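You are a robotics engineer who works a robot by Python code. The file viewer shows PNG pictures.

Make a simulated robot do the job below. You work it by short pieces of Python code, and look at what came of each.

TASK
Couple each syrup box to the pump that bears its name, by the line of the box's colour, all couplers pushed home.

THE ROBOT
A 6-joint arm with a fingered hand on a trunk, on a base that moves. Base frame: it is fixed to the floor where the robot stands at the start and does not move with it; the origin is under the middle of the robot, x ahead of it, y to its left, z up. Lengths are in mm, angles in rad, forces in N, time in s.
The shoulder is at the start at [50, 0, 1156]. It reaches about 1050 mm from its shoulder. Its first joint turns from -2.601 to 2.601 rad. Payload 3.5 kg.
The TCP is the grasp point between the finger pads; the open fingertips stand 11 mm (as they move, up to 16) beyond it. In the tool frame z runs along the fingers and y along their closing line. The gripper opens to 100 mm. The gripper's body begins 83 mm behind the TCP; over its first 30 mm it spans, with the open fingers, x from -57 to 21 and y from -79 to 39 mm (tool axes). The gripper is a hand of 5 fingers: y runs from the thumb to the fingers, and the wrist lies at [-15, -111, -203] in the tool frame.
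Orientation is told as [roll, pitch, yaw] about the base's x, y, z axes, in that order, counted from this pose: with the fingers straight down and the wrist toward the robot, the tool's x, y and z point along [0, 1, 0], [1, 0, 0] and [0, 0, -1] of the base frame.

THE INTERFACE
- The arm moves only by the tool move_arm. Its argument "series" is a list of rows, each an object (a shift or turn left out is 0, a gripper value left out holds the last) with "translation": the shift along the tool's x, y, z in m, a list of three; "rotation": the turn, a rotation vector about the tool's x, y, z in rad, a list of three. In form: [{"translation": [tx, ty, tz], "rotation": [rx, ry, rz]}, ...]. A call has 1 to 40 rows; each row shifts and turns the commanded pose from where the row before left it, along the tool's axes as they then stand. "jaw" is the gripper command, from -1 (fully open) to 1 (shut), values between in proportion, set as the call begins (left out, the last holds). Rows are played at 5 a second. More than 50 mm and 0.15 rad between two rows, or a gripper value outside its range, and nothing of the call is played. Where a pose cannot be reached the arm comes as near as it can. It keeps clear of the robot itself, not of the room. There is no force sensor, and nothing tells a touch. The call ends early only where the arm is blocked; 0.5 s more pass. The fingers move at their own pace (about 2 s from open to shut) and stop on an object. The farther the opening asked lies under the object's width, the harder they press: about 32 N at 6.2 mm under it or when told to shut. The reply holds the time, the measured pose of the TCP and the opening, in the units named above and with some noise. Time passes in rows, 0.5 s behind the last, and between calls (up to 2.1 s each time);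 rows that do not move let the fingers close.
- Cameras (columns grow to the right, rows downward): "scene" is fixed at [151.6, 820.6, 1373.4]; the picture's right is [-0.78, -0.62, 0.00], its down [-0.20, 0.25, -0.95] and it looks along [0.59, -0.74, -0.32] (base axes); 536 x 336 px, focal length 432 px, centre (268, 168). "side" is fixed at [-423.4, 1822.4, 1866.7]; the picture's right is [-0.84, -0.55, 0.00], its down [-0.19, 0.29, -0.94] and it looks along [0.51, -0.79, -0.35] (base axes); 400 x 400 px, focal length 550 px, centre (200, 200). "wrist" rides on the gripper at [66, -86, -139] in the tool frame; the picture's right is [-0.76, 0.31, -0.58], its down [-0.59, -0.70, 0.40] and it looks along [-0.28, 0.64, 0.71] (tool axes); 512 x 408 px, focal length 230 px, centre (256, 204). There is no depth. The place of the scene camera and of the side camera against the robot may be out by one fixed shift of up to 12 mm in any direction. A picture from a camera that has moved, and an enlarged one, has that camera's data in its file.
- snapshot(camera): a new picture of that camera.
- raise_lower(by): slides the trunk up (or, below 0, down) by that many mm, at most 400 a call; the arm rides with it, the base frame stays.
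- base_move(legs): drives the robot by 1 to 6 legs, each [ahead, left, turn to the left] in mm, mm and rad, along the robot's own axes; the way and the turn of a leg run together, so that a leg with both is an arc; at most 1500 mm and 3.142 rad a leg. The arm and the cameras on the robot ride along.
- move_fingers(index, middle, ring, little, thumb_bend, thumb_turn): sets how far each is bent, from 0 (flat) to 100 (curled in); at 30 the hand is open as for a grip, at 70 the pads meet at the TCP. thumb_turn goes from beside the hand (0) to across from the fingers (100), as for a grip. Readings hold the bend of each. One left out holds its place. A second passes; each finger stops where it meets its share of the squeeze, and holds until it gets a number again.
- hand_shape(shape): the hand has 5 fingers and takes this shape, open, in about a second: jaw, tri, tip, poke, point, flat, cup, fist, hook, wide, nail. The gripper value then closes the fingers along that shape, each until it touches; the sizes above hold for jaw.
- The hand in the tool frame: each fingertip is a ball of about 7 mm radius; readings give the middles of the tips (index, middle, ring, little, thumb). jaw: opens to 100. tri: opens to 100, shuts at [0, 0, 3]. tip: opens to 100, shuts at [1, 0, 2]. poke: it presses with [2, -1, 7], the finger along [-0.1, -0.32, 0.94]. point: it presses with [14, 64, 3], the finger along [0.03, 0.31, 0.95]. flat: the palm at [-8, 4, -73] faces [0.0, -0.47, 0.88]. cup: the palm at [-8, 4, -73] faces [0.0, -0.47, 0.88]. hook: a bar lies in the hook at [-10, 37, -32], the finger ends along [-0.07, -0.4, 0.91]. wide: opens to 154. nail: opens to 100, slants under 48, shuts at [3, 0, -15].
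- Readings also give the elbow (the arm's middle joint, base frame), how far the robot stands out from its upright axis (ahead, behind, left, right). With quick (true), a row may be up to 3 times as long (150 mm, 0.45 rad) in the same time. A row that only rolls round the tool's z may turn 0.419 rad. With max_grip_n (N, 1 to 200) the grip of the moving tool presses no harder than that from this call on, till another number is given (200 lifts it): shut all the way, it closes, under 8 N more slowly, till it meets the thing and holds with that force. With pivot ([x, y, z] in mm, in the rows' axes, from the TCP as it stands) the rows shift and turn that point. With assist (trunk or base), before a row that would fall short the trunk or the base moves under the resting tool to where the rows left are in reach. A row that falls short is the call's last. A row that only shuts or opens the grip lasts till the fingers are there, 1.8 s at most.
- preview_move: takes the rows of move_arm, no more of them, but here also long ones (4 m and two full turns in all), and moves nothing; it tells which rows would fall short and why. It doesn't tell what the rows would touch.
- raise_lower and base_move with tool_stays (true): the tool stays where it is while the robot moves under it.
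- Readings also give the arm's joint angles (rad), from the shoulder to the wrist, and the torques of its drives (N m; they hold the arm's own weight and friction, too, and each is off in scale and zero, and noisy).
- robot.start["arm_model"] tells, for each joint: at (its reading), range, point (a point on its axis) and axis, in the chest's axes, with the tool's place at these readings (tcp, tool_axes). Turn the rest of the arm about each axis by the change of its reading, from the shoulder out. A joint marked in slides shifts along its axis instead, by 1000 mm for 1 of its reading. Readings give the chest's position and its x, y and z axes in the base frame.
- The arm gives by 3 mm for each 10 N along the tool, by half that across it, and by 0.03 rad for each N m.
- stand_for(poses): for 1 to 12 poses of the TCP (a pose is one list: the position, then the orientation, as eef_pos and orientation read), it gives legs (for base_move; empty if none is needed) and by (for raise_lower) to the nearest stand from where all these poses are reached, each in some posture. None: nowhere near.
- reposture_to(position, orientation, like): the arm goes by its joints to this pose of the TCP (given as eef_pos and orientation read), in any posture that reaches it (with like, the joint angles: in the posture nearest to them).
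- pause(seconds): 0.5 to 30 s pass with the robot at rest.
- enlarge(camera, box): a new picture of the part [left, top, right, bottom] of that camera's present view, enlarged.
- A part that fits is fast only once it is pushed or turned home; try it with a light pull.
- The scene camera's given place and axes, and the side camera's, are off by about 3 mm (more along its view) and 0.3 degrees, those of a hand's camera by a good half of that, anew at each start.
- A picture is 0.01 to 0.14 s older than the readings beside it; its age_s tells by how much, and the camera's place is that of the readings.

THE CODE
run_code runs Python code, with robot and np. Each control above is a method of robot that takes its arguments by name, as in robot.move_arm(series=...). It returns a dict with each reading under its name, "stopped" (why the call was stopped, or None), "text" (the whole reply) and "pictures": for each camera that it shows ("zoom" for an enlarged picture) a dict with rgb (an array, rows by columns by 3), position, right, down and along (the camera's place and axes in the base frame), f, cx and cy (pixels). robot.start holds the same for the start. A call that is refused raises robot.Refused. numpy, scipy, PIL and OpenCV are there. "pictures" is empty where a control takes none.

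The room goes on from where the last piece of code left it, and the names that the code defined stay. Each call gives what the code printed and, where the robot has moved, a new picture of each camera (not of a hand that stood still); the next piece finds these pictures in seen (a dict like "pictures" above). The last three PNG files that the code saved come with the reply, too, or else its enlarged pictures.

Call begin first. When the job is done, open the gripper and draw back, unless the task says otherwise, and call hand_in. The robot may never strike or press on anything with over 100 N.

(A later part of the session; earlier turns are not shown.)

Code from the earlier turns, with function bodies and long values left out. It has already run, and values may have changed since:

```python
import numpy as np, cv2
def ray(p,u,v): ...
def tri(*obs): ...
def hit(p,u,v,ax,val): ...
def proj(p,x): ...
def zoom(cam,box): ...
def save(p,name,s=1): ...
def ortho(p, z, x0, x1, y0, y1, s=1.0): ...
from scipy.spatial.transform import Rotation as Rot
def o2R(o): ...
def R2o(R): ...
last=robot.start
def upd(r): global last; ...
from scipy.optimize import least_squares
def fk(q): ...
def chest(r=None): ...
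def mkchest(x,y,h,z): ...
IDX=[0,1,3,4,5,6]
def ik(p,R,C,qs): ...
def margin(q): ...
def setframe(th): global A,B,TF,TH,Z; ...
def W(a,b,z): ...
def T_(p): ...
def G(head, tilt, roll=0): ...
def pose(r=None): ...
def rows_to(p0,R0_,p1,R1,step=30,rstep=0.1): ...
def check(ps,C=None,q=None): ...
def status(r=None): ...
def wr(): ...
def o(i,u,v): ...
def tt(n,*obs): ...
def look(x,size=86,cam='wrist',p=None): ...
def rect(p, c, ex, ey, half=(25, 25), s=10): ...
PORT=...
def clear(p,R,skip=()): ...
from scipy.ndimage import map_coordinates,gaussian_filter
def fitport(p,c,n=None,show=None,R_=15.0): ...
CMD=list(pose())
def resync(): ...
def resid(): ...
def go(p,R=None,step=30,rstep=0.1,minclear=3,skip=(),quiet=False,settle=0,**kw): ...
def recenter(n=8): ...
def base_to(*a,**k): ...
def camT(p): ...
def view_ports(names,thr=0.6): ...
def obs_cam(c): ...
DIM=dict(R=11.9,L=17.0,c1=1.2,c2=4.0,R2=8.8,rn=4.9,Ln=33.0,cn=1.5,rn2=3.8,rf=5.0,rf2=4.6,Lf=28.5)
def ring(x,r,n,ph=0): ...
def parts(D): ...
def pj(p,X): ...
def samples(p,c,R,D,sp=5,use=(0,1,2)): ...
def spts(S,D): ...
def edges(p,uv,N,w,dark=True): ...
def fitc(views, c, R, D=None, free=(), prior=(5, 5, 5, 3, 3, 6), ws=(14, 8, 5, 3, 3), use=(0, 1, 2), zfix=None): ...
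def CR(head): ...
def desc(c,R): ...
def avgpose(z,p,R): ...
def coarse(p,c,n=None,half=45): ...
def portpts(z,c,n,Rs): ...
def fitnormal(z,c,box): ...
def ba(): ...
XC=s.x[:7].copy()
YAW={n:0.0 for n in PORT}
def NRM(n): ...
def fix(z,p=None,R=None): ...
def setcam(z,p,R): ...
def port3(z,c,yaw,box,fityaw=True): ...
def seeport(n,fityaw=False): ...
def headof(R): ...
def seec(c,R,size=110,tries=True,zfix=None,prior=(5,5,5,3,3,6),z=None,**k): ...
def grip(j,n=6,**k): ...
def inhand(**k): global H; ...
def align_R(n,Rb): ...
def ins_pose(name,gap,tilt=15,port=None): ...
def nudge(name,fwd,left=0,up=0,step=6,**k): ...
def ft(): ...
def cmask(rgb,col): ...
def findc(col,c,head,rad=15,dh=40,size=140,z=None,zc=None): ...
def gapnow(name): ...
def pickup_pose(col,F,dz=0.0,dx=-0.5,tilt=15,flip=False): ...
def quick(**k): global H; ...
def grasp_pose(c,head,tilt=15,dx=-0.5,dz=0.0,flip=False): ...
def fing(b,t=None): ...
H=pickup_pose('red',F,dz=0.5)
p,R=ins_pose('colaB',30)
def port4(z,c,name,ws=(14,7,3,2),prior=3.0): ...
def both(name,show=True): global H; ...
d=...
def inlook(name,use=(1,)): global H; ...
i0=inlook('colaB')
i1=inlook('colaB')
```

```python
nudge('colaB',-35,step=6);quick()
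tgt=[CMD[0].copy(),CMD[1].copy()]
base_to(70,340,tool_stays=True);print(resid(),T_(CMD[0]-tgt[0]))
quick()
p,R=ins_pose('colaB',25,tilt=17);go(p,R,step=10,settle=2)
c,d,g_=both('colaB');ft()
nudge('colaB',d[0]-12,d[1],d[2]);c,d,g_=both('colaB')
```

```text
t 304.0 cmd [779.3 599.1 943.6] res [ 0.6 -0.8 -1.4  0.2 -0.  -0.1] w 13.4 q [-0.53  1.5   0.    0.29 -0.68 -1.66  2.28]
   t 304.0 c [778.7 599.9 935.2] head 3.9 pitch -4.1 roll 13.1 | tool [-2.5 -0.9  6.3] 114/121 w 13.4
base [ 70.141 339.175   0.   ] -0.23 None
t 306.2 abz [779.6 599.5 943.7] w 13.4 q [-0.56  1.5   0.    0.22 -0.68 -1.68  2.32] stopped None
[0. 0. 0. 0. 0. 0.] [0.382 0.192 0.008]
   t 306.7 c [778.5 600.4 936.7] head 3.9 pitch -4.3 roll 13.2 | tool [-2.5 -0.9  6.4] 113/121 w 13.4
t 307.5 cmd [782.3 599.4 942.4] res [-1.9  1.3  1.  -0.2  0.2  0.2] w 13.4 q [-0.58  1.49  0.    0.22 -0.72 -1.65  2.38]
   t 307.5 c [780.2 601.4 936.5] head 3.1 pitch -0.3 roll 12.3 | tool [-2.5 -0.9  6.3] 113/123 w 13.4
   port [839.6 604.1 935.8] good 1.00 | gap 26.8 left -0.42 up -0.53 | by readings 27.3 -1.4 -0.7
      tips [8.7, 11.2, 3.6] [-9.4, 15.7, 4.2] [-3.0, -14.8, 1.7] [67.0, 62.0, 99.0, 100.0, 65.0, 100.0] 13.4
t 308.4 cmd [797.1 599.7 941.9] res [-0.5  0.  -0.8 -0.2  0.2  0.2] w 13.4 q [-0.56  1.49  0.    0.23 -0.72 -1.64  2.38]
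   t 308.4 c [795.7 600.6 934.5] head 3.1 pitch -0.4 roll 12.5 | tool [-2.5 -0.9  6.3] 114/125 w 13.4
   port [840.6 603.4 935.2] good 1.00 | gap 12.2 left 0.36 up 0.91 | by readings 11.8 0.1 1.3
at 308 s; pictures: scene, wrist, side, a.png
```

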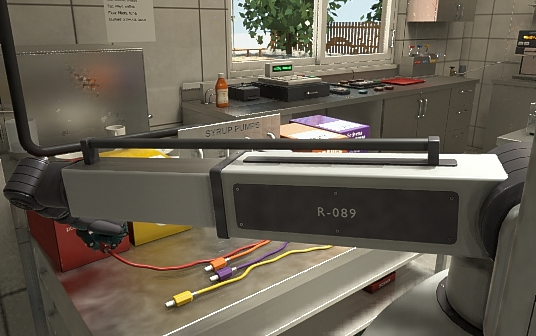

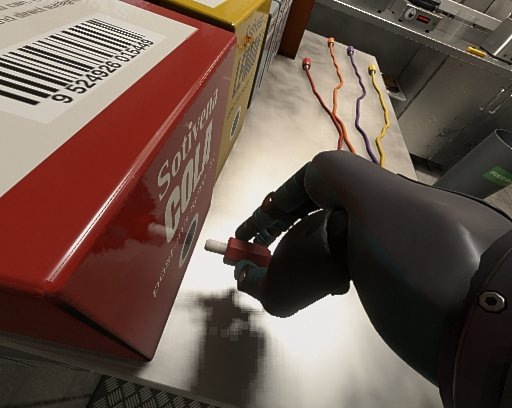

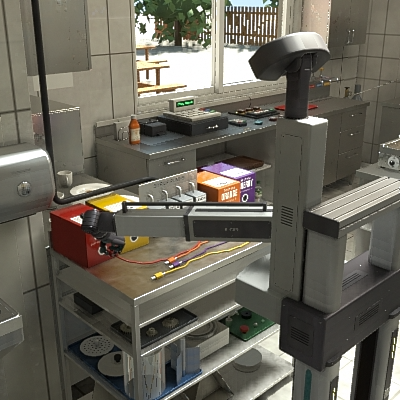

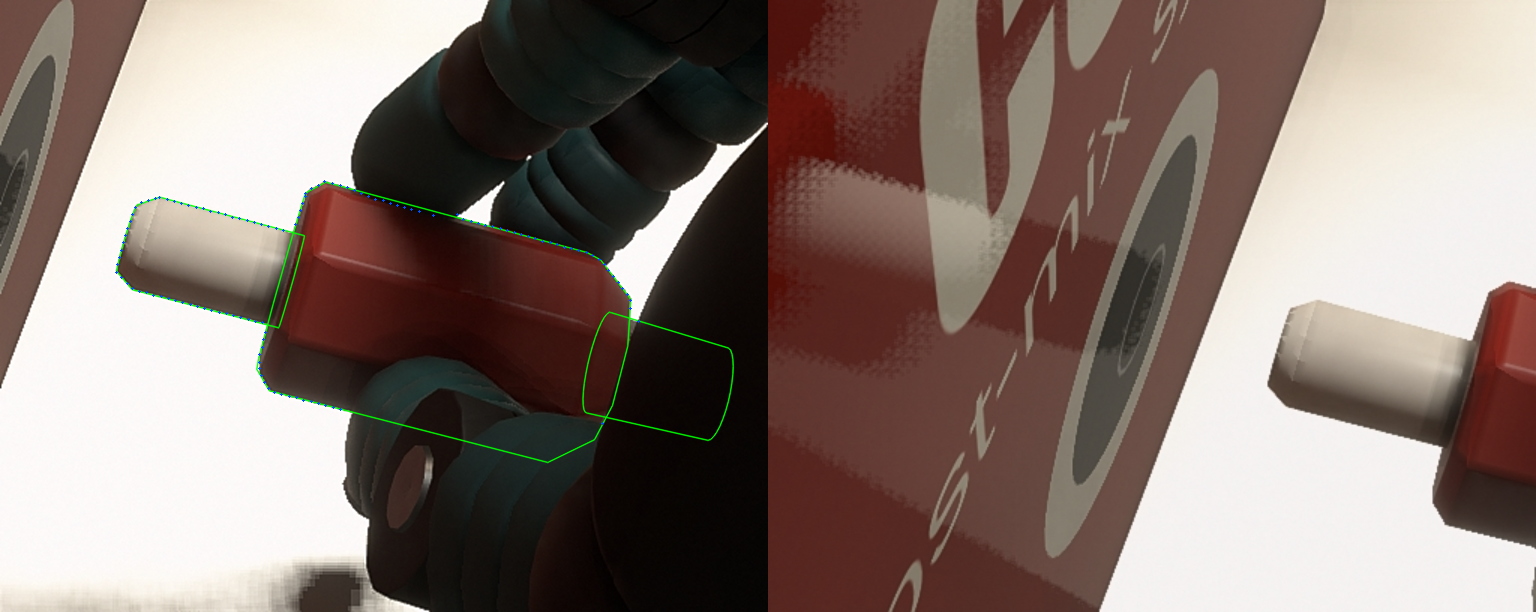

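```python
def torq(n=3):
    return np.mean([last['joint torques']]+[upd(robot.move_arm(series=[{}]))['joint torques'] for i in range(n-1)],0)
def force(t,t0):
    q=np.array(last['joint angles']);C=chest();J=[]
    for i in IDX:
        dq=np.zeros(7);dq[i]=1e-4;J.append(C[:3,:3]@(fk(q+dq)[:3,3]-fk(q)[:3,3])/1e-4/1000)
    w=np.array([2.5,2.5,2.5,10,10,10]);F=np.linalg.lstsq(np.array(J)*w[:,None],(np.array(t)-t0)[IDX]*w,rcond=None)[0];return T_(F)
nudge('colaB',d[0]-3,d[1],d[2],step=4);c,d,g_=both('colaB');T0_=torq()
ims=[]
nudge('colaB',d[0]+5,np.clip(d[1],-1,1),np.clip(d[2],-1,1),step=2.5);ims.append(inlook('colaB'));print('   F',force(torq(2),T0_).round(1))
for i in range(3):
    nudge('colaB',3,step=1.5);ims.append(inlook('colaB'));f=force(torq(2),T0_);print('   F',f.round(1))
    if f[0]>14: break
save(np.hstack(ims[-2:]),'a.png');save(look(PORT['colaB'],70,'scene'),'b.png',1.5)
```

```text
t 309.4 cmd [806.3 600.5 942.8] res [-1.1  1.7  1.5 -0.2  0.2  0.2] w 13.3 q [-0.56  1.49  0.    0.24 -0.72 -1.64  2.37]
   t 309.4 c [804.2 602.3 936.7] head 3.2 pitch -0.6 roll 12.6 | tool [-2.6 -0.9  6.4] 111/123 w 13.3
   port [839.9 603.8 935.9] good 1.00 | gap 2.9 left -0.47 up -0.39 | by readings 3.3 -1.1 -0.7
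t 311.3 cmd [814.3 600.4 942.4] res [-1.8  0.3  1.4 -0.2  0.3  0.2] w 13.1 q [-0.55  1.49  0.    0.24 -0.72 -1.63  2.36]
   t 311.3 c [811.1 600.8 936.7] head 3.9 pitch -2.0 roll 13.3 | tool [-3.1 -0.8  6.1] 61/67 | shoulder gap 12.1 left 0.9 up -1.1 tq [-0.28, 17.15, 1.1, 1.37, -0.54, 0.19, 0.09]
   F [2.6 0.8 0.5]
t 312.7 cmd [817.2 600.5 942.4] res [-3.2 -0.1  1.7 -0.1 -0.1  0. ] w 13.0 q [-0.55  1.49  0.    0.25 -0.72 -1.63  2.37]
   t 312.7 c [812.9 601.6 936.9] head 3.8 pitch -1.1 roll 13.5 | tool [-3.4 -0.3  6.4] 60/65 | shoulder gap 10.3 left 0.2 up -1.3 tq [-0.32, 18.4, 1.07, 5.11, -0.57, 0.85, 0.08]
   F [4.5 2.2 0.3]
t 313.9 cmd [820.2 600.7 942.4] res [-1.3  0.5  1.3  0.1 -0.1  0. ] w 13.0 q [-0.55  1.49  0.    0.25 -0.72 -1.63  2.37]
   t 313.9 c [817.7 601.4 936.1] head 3.7 pitch -1.7 roll 13.7 | tool [-3.5 -0.4  6.4] 59/68 | shoulder gap 5.6 left 0.6 up -0.5 tq [0.04, 16.6, 1.06, 3.34, -0.57, 0.71, 0.2]
   F [ 4.6  1.2 -0.8]
t 315.1 cmd [823.2 600.8 942.4] res [-3.3  1.6  0.7 -0.  -0.  -0. ] w 12.9 q [-0.55  1.49  0.    0.25 -0.72 -1.63  2.36]
   t 315.1 c [818.2 601.9 936.3] head 3.6 pitch -2.2 roll 13.4 | tool [-4.  -0.1  6.4] 58/65 | shoulder gap 5.0 left 0.1 up -0.7 tq [-0.29, 18.36, 0.63, 7.28, -0.87, 1.18, 0.16]
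   F [ 8.   2.5 -0.4]
at 316 s; pictures: scene, wrist, side, a.png, b.png
```

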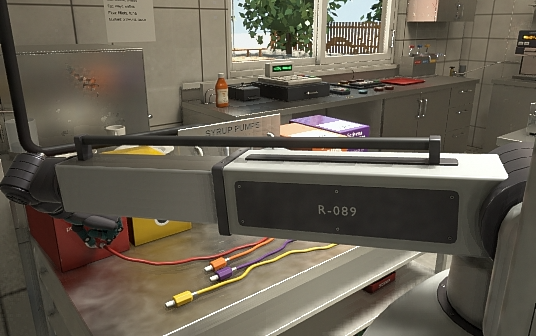

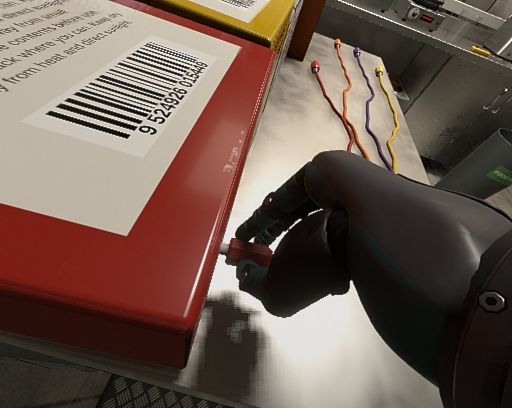

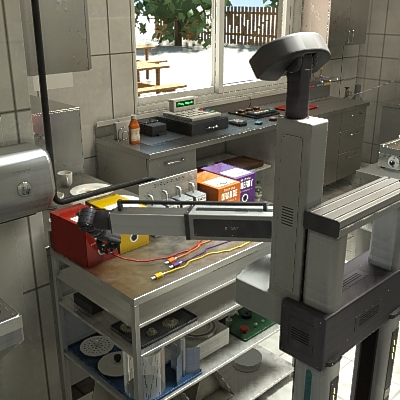

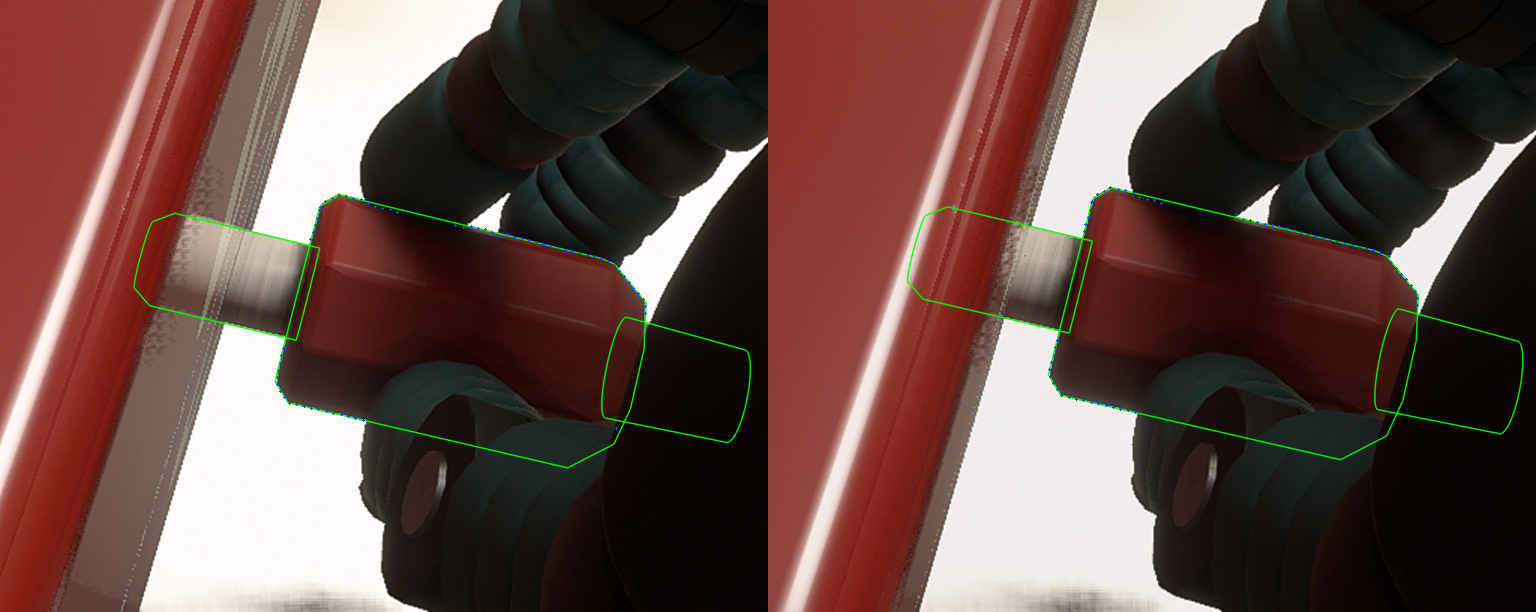

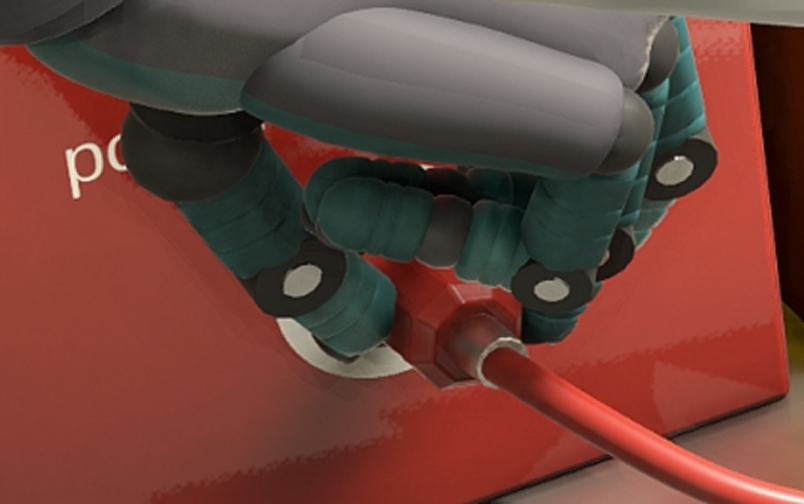

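```python
ims=[]
for i in range(4):
    nudge('colaB',2.2,-0.2,step=1.1);ims.append(inlook('colaB'));f=force(torq(2),T0_);print('   F',f.round(1))
    if f[0]>15: break
save(np.hstack(ims[:2]),'a.png');save(np.hstack(ims[-2:]),'b.png');save(look(PORT['colaB'],70,'scene'),'c.png',1.5)
```

```text
t 316.4 cmd [825.4 600.7 942.4] res [-4.8  0.1  1.1 -0.  -0.  -0. ] w 12.9 q [-0.55  1.49  0.    0.25 -0.72 -1.63  2.36]
   t 316.4 c [818.2 601.2 936. ] head 3.7 pitch -2.3 roll 13.3 | tool [-4.5  0.1  6.2] 59/63 | shoulder gap 5.1 left 0.8 up -0.4 tq [0.35, 18.66, 1.42, 9.27, -0.78, 1.81, 0.16]
   F [10.1  3.1 -0.9]
Traceback (most recent call last):
  File "code47", line 3, in <module>
    nudge('colaB',2.2,-0.2,step=1.1);ims.append(inlook('colaB'));f=force(torq(2),T0_);print('   F',f.round(1))
    ~~~~~^^^^^^^^^^^^^^^^^^^^^^^^^^^
  File "code24", line 2, in nudge
    n=NRM(name);return go(CMD[0]+n*fwd+np.cross(Z,n)*left+Z*up,step=step,settle=1,minclear=-5,**k)
                       ~~^^^^^^^^^^^^^^^^^^^^^^^^^^^^^^^^^^^^^^^^^^^^^^^^^^^^^^^^^^^^^^^^^^^^^^^^^
  File "code12", line 10, in go
    if c[0]<minclear: raise Exception('clearance %s'%(c,))
                      ^^^^^^^^^^^^^^^^^^^^^^^^^^^^^^^^^^^^
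Exception: clearance (np.float64(-6.8), 'colaB', 0)
at 317 s; pictures: scene, wrist, side, 646_zoom.png
```

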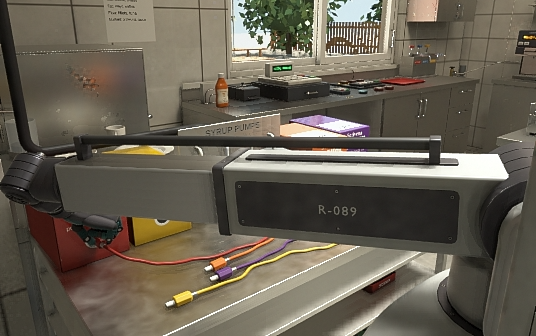

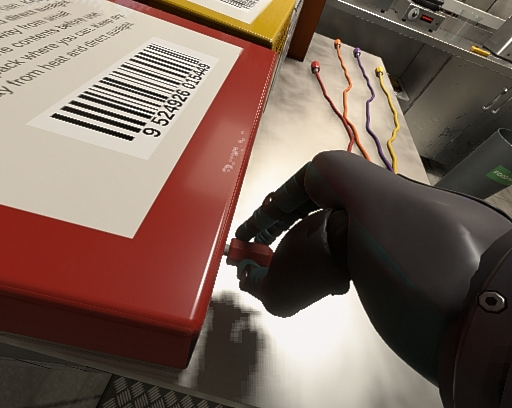

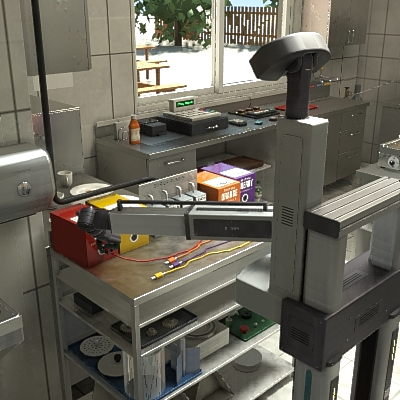

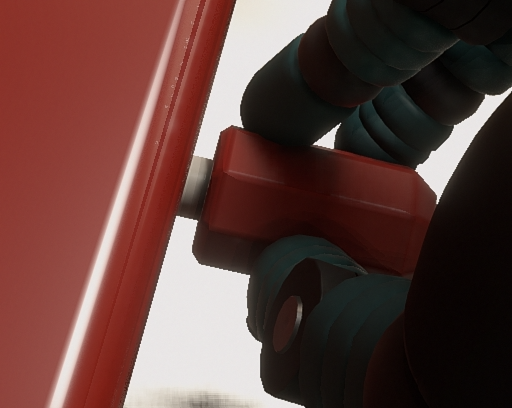

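```python
def nudge(name,fwd,left=0,up=0,step=6,**k):
    n=NRM(name);return go(CMD[0]+n*fwd+np.cross(Z,n)*left+Z*up,step=step,settle=1,minclear=-30,**k)
ims=[]
for i in range(4):
    nudge('colaB',2.2,-0.4,step=1.1);ims.append(inlook('colaB'));f=force(torq(2),T0_);print('   F',f.round(1))
    if f[0]>17 or f[0]<8: break
save(np.hstack(ims[:2]),'a.png');save(np.hstack(ims[-2:]),'b.png');save(look(PORT['colaB'],70,'scene'),'c.png',1.5)
```

```text
t 317.6 cmd [827.7 600.4 942.4] res [-5.6  0.4  1.8 -0.   0.1  0. ] w 12.9 q [-0.55  1.49  0.    0.26 -0.72 -1.63  2.36]
   t 317.6 c [821.4 602.1 936.2] head 5.1 pitch -2.5 roll 15.0 | tool [-3.6  0.   6.5] 47/58 | shoulder gap 1.9 left 0.0 up -0.6 tq [1.17, 18.05, 0.38, 12.03, -1.02, 2.2, 0.32]
   F [12.8  2.4 -1.7]
t 318.8 cmd [829.9 600.1 942.4] res [-4.5  2.2  1.3 -0.   0.2 -0. ] w 13.0 q [-0.55  1.49  0.    0.26 -0.72 -1.63  2.36]
   t 318.8 c [822.6 602.3 936.5] head 4.1 pitch -3.0 roll 14.3 | tool [-4.  -0.3  5.7] 40/54 | shoulder gap 0.6 left -0.1 up -0.9 tq [1.7, 17.85, 0.96, 12.17, -1.25, 2.29, 0.35]
   F [13.6  1.9 -1.7]
t 320.0 cmd [832.1 599.9 942.4] res [-5.4  0.5  1.4  0.1  0.1 -0. ] w 13.1 q [-0.54  1.49  0.    0.26 -0.72 -1.63  2.36]
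   t 320.0 c [823.9 601.3 936.8] head 3.4 pitch -2.8 roll 14.0 | tool [-4.4 -0.1  5.7] 26/30 | shoulder gap -0.7 left 1.0 up -1.2 tq [3.26, 18.82, 1.17, 13.04, -1.55, 2.47, 0.32]
   F [15.   0.8 -1.1]
t 321.5 cmd [834.3 599.6 942.4] res [-5.9  2.9  3.   0.1  0.1 -0.1] w 13.3 q [-0.54  1.49  0.    0.26 -0.72 -1.63  2.36]
   t 321.5 c [824.6 602.7 938.6] head 3.7 pitch -2.8 roll 13.9 | tool [-5.3 -0.5  4.6] 20/27 | shoulder gap -1.4 left -0.4 up -3.0 tq [4.41, 18.7, 0.49, 14.56, -1.91, 2.6, 0.45]
   F [17.2 -0.5 -1.7]
at 322 s; pictures: scene, wrist, side, a.png, b.png, c.png
```

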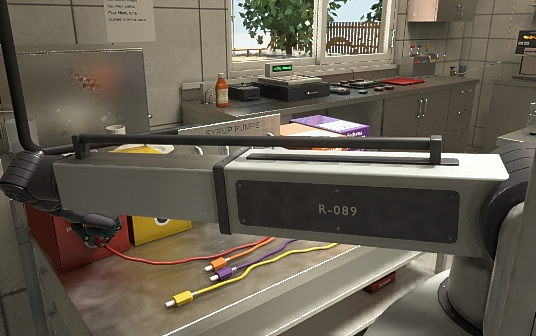

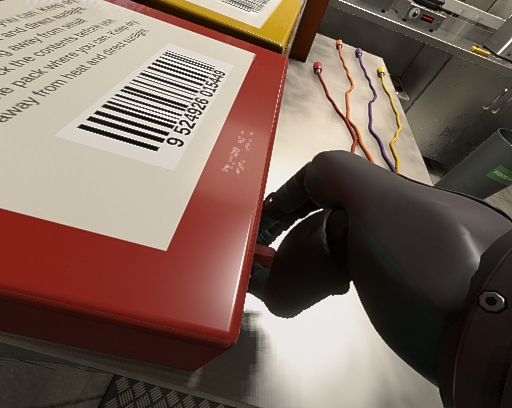

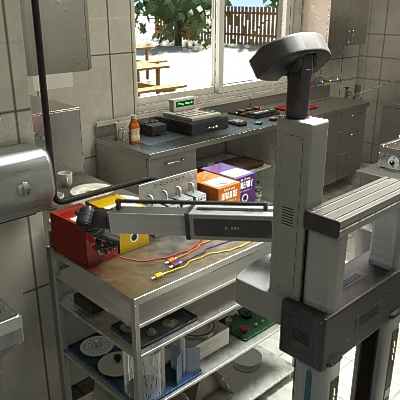

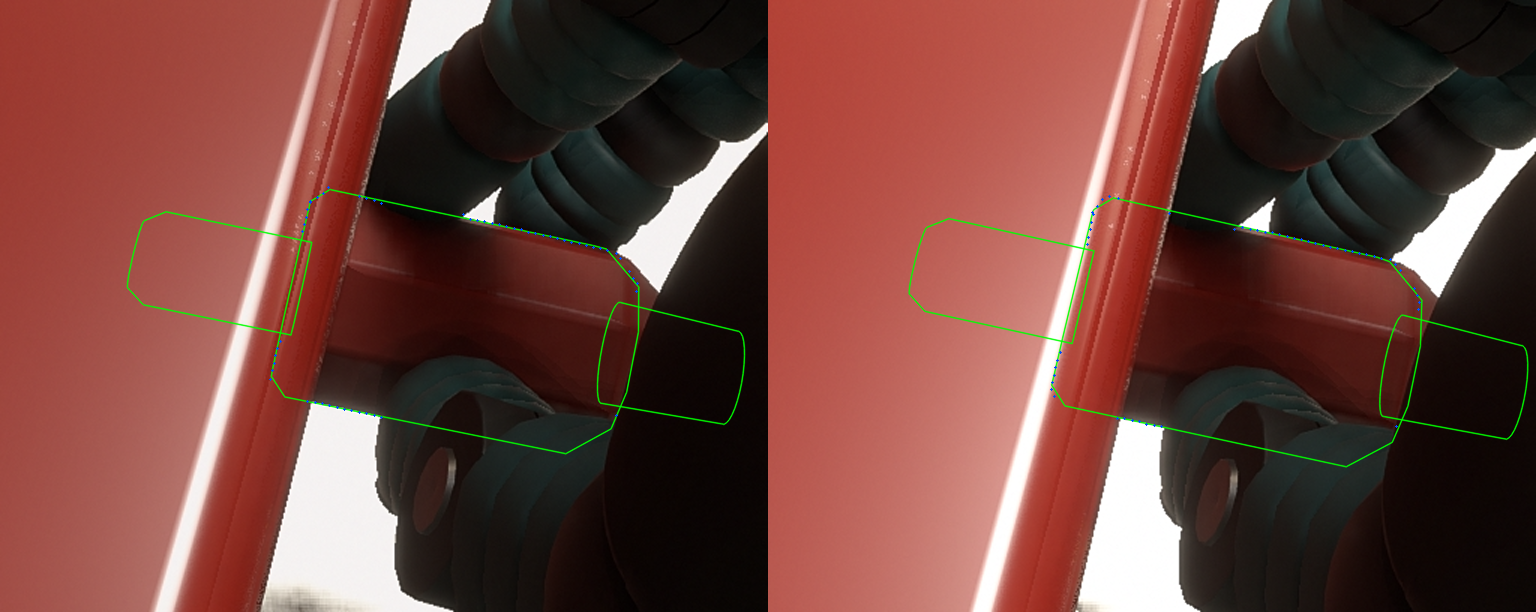

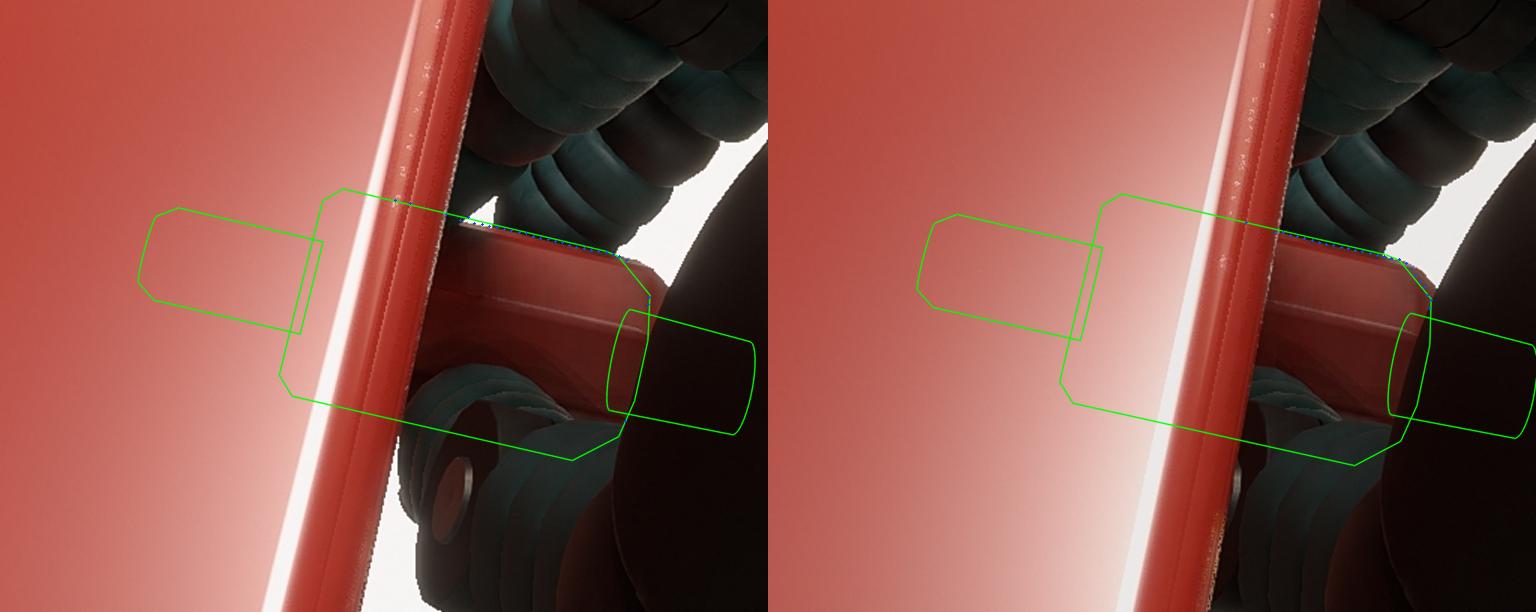

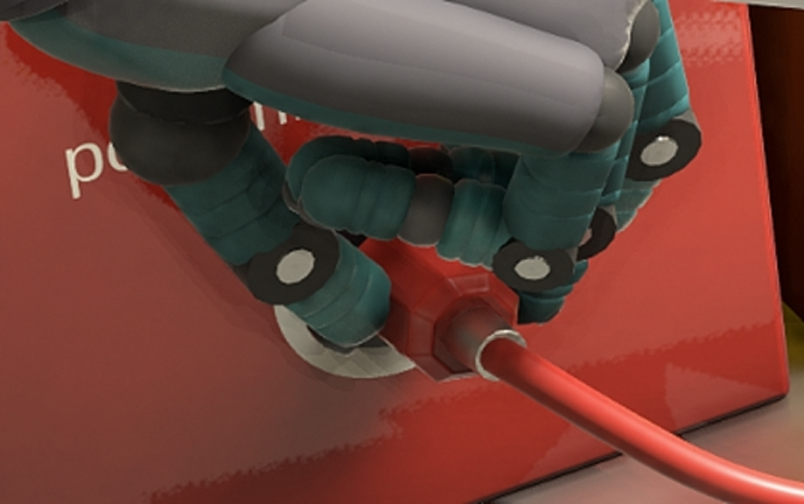

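```python
ims=[]
nudge('colaB',-8,0.5,step=2);ims.append(inlook('colaB'));f=force(torq(2),T0_);print('   F',f.round(1))
for i in range(4):
    nudge('colaB',-2.0,0,step=1);ims.append(inlook('colaB'));f=force(torq(2),T0_);print('   F',f.round(1))
    if f[0]<-4: break
save(np.hstack(ims[:2]),'a.png');save(np.hstack(ims[-2:]),'b.png')
```

```text
t 323.1 cmd [826.3 599.7 942.4] res [ 0.7  1.1  1.2 -0.  -0.1  0.2] w 12.9 q [-0.55  1.49  0.    0.26 -0.72 -1.62  2.36]
   t 323.1 c [821.6 601.1 936.5] head 3.2 pitch -2.4 roll 12.1 | tool [-6.8  0.4  5.3] 44/51 | shoulder gap 1.7 left 1.1 up -0.9 tq [0.75, 14.05, 0.84, -1.35, -0.33, -0.65, 0.06]
   F [-0.1 -1.6 -2.7]
t 324.1 cmd [824.3 599.6 942.4] res [ 1.4  2.1  0.6  0.1 -0.4  0.2] w 12.8 q [-0.55  1.49  0.    0.25 -0.72 -1.62  2.36]
   t 324.1 c [822.3 601.8 935.8] head 3.0 pitch -2.1 roll 13.7 | tool [-4.7 -0.3  5.7] 44/55 | shoulder gap 0.9 left 0.4 up -0.2 tq [-0.24, 14.59, 0.97, -6.11, 0.05, -1.5, -0.15]
   F [-4.4 -2.  -1.4]
at 324 s; pictures: scene, wrist, side, a.png, b.png
```

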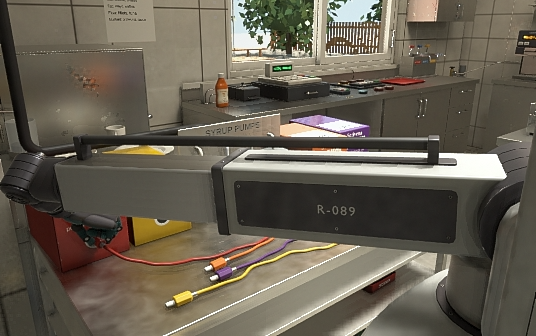

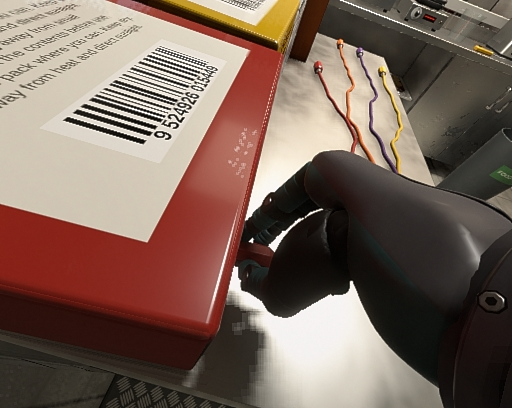

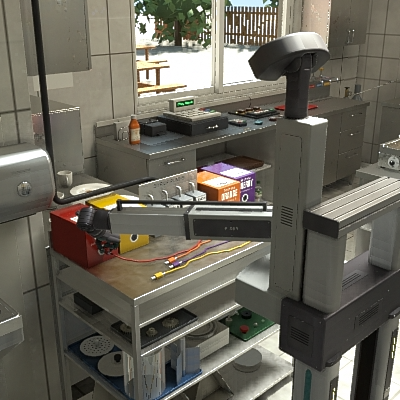

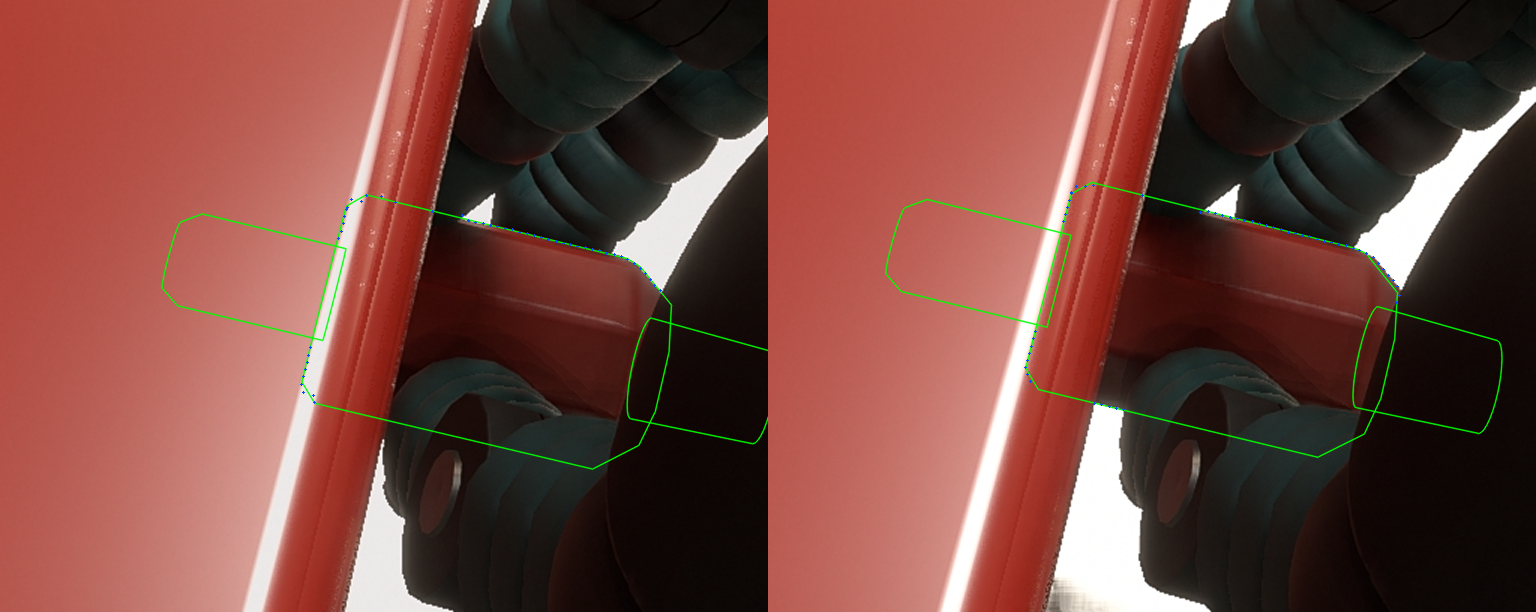

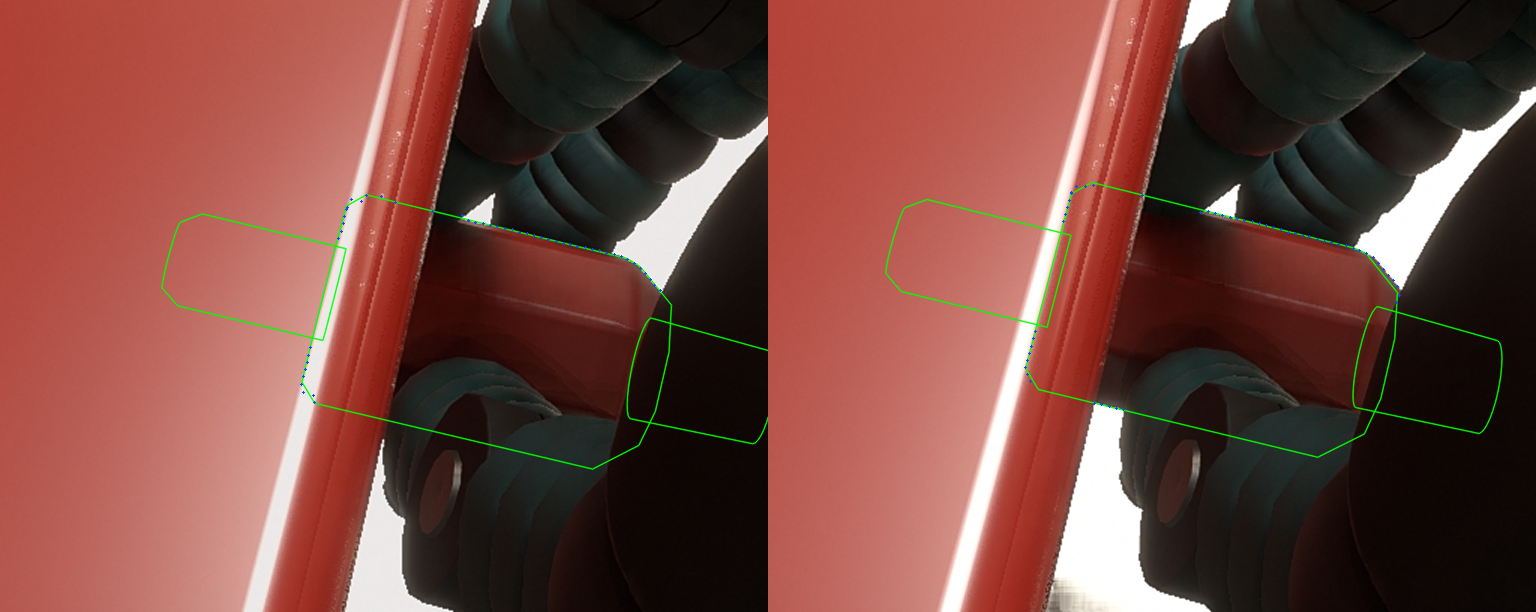

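```python
nudge('colaB',1.5,0,step=1.5)
fing(56)
nudge('colaB',-8,0,0,step=4);go(CMD[0]+Z*6-A*2,minclear=-10,settle=2)
z=fix(look(PORT['colaB']-NRM('colaB')*12,86));save(z,'a.png',2)
F=seec(PORT['colaB']-NRM('colaB')*18,CR(2.8)@Rot.from_euler('x',0.2).as_matrix(),z=z,use=(1,2),prior=(3,2,2,10,2,2));print('gap',(PORT['colaB']-F['c'])@NRM('colaB')-17);save(F['ims'][0],'b.png')
```

```text
t 324.9 cmd [825.8 599.6 942.4] res [ 0.2  2.1  0.6  0.1 -0.1  0.3] w 13.1 q [-0.55  1.49  0.    0.25 -0.72 -1.62  2.36]
      tips [5.5, 25.8, 4.8] [-11.9, 23.3, 4.5] [-4.1, -25.1, 2.4] [53.0, 56.0, 99.0, 100.0, 55.0, 100.0] 36.4
t 327.0 cmd [817.8 599.3 942.4] res [ 0.5  2.2 -0.5  0.1 -0.   0.2] w 42.7 q [-0.55  1.49  0.    0.25 -0.72 -1.63  2.37]
t 327.7 cmd [815.8 599.3 948.4] res [-0.3  0.1 -0.1  0.1 -0.   0.2] w 42.7 q [-0.55  1.5   0.    0.24 -0.72 -1.63  2.36]
   cpl c [821.3 600.8 935.1] head 4.4 pitch 0.4 roll 13.5 | tool [ 0.6 -2.1 14.5] fit 0.16 152/152
gap 1.9483060354750386
at 328 s; pictures: scene, wrist, side, a.png, b.png
```

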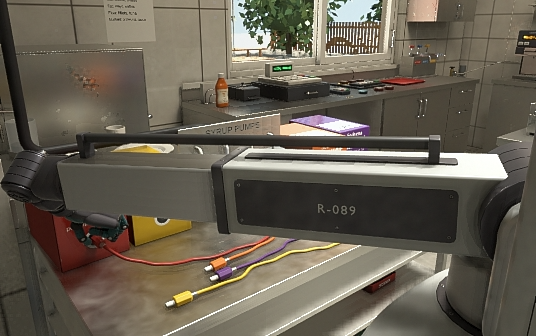

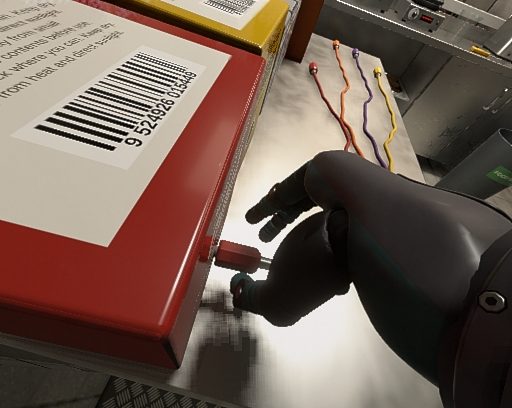

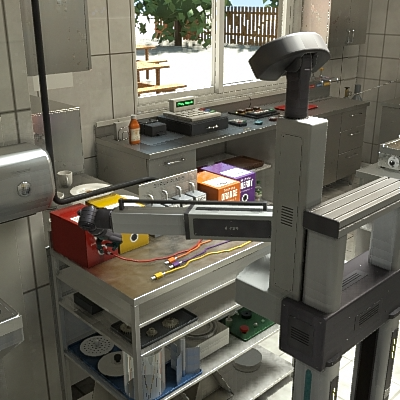

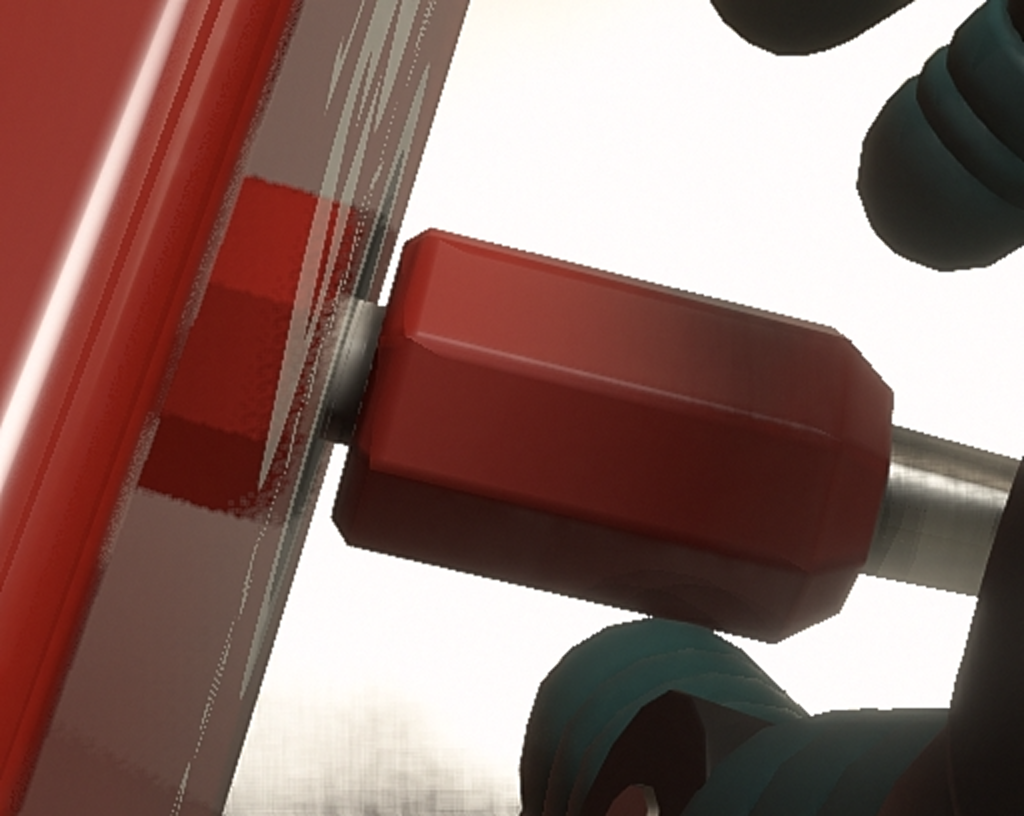

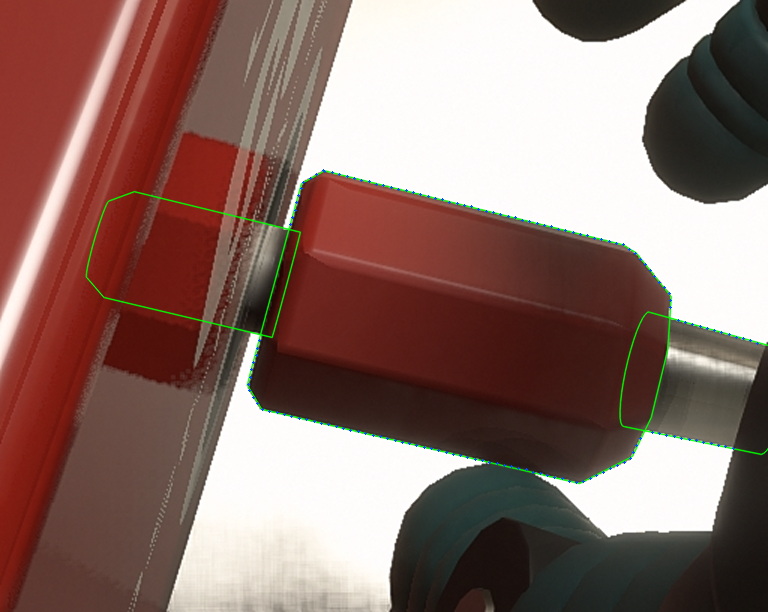

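```python
SEAT={'colaB':F}
GPT=np.array([0.3,-0.4,3.6])
def tip_pose(name,back,tilt=26):
    R=G(YAW[name],tilt);return PORT[name]-NRM(name)*back-R@GPT,R
def gapview(name,F,z=None,use=(1,2)):
    n=NRM(name);p,R=pose();z=z or fix(look(PORT[name]-n*14,100,p=setcam(seen['wrist'],p,R)))
    F=seec(F['c'],F['R'],z=z,use=use,prior=(3,2,2,6,2,2))
    c,g_=port4(z,PORT[name],name);print('   gap by port picture %.2f (good %.2f), by readings %.2f; port %s'%((c-F['c'])@n-17,g_,(PORT[name]-F['c'])@n-17,T_(c).round(1)));return F
p,R=tip_pose('colaB',19+6)
go(CMD[0]+Z*25-A*10,minclear=-10);go(p+Z*35-A*10,R)
upd(robot.hand_shape(shape='tip'));grip(0.25,7,max_grip_n=25)
go(p+Z*10,R,step=8);go(p,R,step=5,settle=2,minclear=-5)
F=gapview('colaB',F);print('tool',F['ct']-R.T@(NRM('colaB')*6),GPT);save(F['ims'][0],'a.png');ft()
```

```text
t 328.4 cmd [805.8 599.3 973.4] res [-0.3  1.2  1.2  0.1 -0.   0.2] w 42.7 q [-0.56  1.53  0.    0.24 -0.72 -1.66  2.34]
t 329.7 cmd [803.4 601.4 973.7] res [-0.3  1.  -0.  -0.2 -0.1  0.1] w 42.7 q [-0.57  1.52  0.    0.2  -0.77 -1.53  2.28]
   grip 32.2 [[0.0, 25.2, 3.9], [-8.8, -11.3, -31.5]] [0.5, -26.8, 2.9] [53.0, 91.0, 94.0, 95.0, 55.0, 100.0] res [-0.3  1.1 -0.  -0.2 -0.1  0.1]
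t 335.1 cmd [813.4 601.4 948.7] res [ 0.5  0.6 -0.1 -0.3 -0.1  0.1] w 32.2 q [-0.56  1.48  0.    0.22 -0.78 -1.5   2.3 ]
t 335.9 cmd [813.4 601.4 938.7] res [-0.8 -1.  -0.2 -0.3 -0.1  0.1] w 32.2 q [-0.56  1.47  0.    0.22 -0.78 -1.49  2.31]
   cpl c [822.1 600.6 934.4] head 4.7 pitch 0.8 roll 12.6 | tool [6.5 0.7 7.8] fit 0.12 135/135
   gap by port picture 1.80 (good 0.69), by readings 1.21; port [840.8 602.6 935. ]
tool [1.147 0.697 5.151] [ 0.3 -0.4  3.6]
      tips [0.0, 25.2, 3.9] [-8.8, -11.3, -31.5] [0.5, -26.8, 2.9] [53.0, 91.0, 94.0, 95.0, 55.0, 100.0] 32.2
at 336 s; pictures: scene, wrist, side, a.png
```

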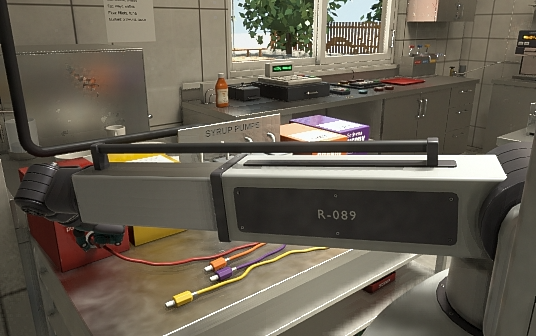

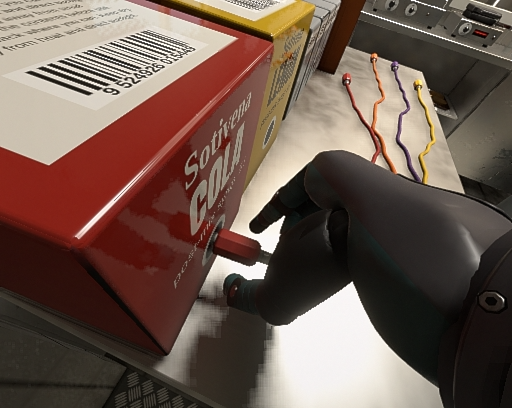

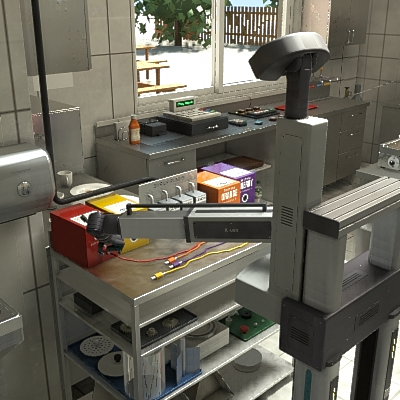

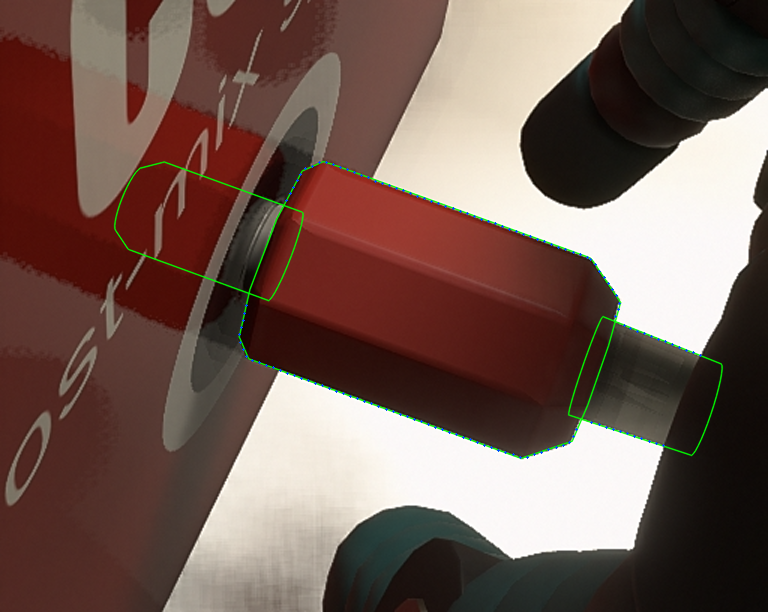

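```python
e=CMD[1]@(F['ct']-R.T@(NRM('colaB')*6)-GPT);go(CMD[0]+e,step=3,settle=1,minclear=-5)
T0_=torq()
grip(1.0,7,max_grip_n=25);ft();F=gapview('colaB',F);print('   F',force(torq(2),T0_).round(1))
ims=[]
for i in range(7):
    nudge('colaB',2,0,step=1);f=force(torq(2),T0_);print('   F',f.round(1));F=gapview('colaB',F);ims.append(F['ims'][0])
    if f[0]>19: break
save(np.hstack([ims[0],ims[-1]]),'a.png')
```

```text
t 336.4 cmd [814.9 600.4 937.7] res [ 0.1  0.1  1.1 -0.2 -0.1  0.1] w 32.2 q [-0.56  1.47  0.    0.22 -0.78 -1.48  2.31]
   grip 17.2 [[1.2, 14.1, 3.1], [-8.3, -16.4, -49.1]] [0.2, -14.8, 1.8] [65.0, 100.0, 100.0, 100.0, 62.0, 100.0] res [-0.1  0.6  1.  -0.2 -0.1  0.1]
      tips [1.2, 14.1, 3.1] [-8.3, -16.4, -49.1] [0.2, -14.8, 1.8] [65.0, 100.0, 100.0, 100.0, 62.0, 100.0] 17.2
   cpl c [822.1 601.4 935.7] head 5.5 pitch 1.4 roll 12.0 | tool [ 6.3 -0.5  6.3] fit 0.25 101/106
   gap by port picture 1.66 (good 0.71), by readings 1.19; port [840.7 603.6 936.5]
   F [ 0.5 -1.2  1.1]
t 340.6 cmd [816.9 600.5 937.7] res [-3.4  0.2 -0.7 -0.1 -0.  -0. ] w 17.1 q [-0.56  1.47  0.    0.22 -0.77 -1.48  2.31]
   F [ 4.1 -0.2  0.3]
   cpl c [820.9 601.4 934.9] head 5.8 pitch 2.1 roll 12.0 | tool [ 5.9 -0.3  5.9] fit 0.21 100/104
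   gap by port picture 1.66 (good 0.69), by readings 2.40; port [839.4 603.5 935.5]
t 341.6 cmd [818.9 600.6 937.7] res [-2.1  0.5  0.4  0.1 -0.  -0.2] w 16.6 q [-0.56  1.47  0.    0.22 -0.77 -1.49  2.31]
   F [8.5 0.7 0.6]
   cpl c [822.4 601.5 935.6] head 6.2 pitch 2.2 roll 11.9 | tool [ 5.  -0.1  5.7] fit 0.22 93/103
   gap by port picture 1.56 (good 0.70), by readings 0.81; port [840.9 603.7 936.1]
t 342.6 cmd [820.9 600.7 937.7] res [-3.6 -0.4  0.8 -0.1 -0.  -0.2] w 16.6 q [-0.56  1.47  0.    0.22 -0.77 -1.49  2.31]
   F [11.3  1.5 -0.7]
   cpl c [823.2 601.2 936.2] head 6.7 pitch 2.1 roll 11.3 | tool [ 4.8 -0.2  5.3] fit 0.25 85/101
   gap by port picture 1.00 (good 0.69), by readings 0.07; port [841.1 603.2 935.8]
t 343.6 cmd [822.9 600.8 937.7] res [-6.4 -0.2  0.6 -0.2  0.2 -0.1] w 16.6 q [-0.56  1.47  0.    0.22 -0.77 -1.49  2.31]
   F [14.6  0.4  0.7]
   cpl c [823.1 601.4 935.7] head 6.5 pitch 2.7 roll 11.3 | tool [ 4.7 -0.3  5.3] fit 0.21 84/98
   gap by port picture 0.12 (good 0.68), by readings 0.13; port [840.2 603.1 935.5]
t 344.7 cmd [824.9 600.9 937.7] res [-6.9  1.2  0.9 -0.1  0.3 -0.2] w 16.6 q [-0.55  1.47  0.    0.22 -0.77 -1.49  2.3 ]
   F [17.2  0.3  1.5]
   cpl c [823.6 601.1 935.1] head 6.9 pitch 3.1 roll 10.9 | tool [2.8 0.1 4.8] fit 0.23 78/93
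   gap by port picture 0.14 (good 0.70), by readings -0.37; port [840.7 602.9 934.7]
t 345.7 cmd [826.9 601.  937.7] res [-6.7  0.4  1.4 -0.1  0.2 -0.2] w 17.0 q [-0.55  1.47  0.    0.22 -0.77 -1.49  2.31]
   F [17.4 -0.9  1.4]
   cpl c [823.2 601.4 935.8] head 7.0 pitch 3.1 roll 10.4 | tool [2.1 0.1 4.6] fit 0.22 74/88
   gap by port picture 0.17 (good 0.69), by readings 0.03; port [840.3 603.2 935.3]
t 346.9 cmd [828.9 601.  937.7] res [-7.2  1.   1.6 -0.1  0.2 -0.2] w 17.0 q [-0.55  1.47  0.    0.22 -0.77 -1.49  2.3 ]
   F [19.5 -0.5 -0.6]
   cpl c [823.3 601.3 935.8] head 6.9 pitch 2.9 roll 9.8 | tool [0.9 0.3 3.9] fit 0.24 74/86
   gap by port picture 0.13 (good 0.69), by readings -0.05; port [840.4 603.3 935.8]
at 347 s; pictures: scene, wrist, side, a.png
```

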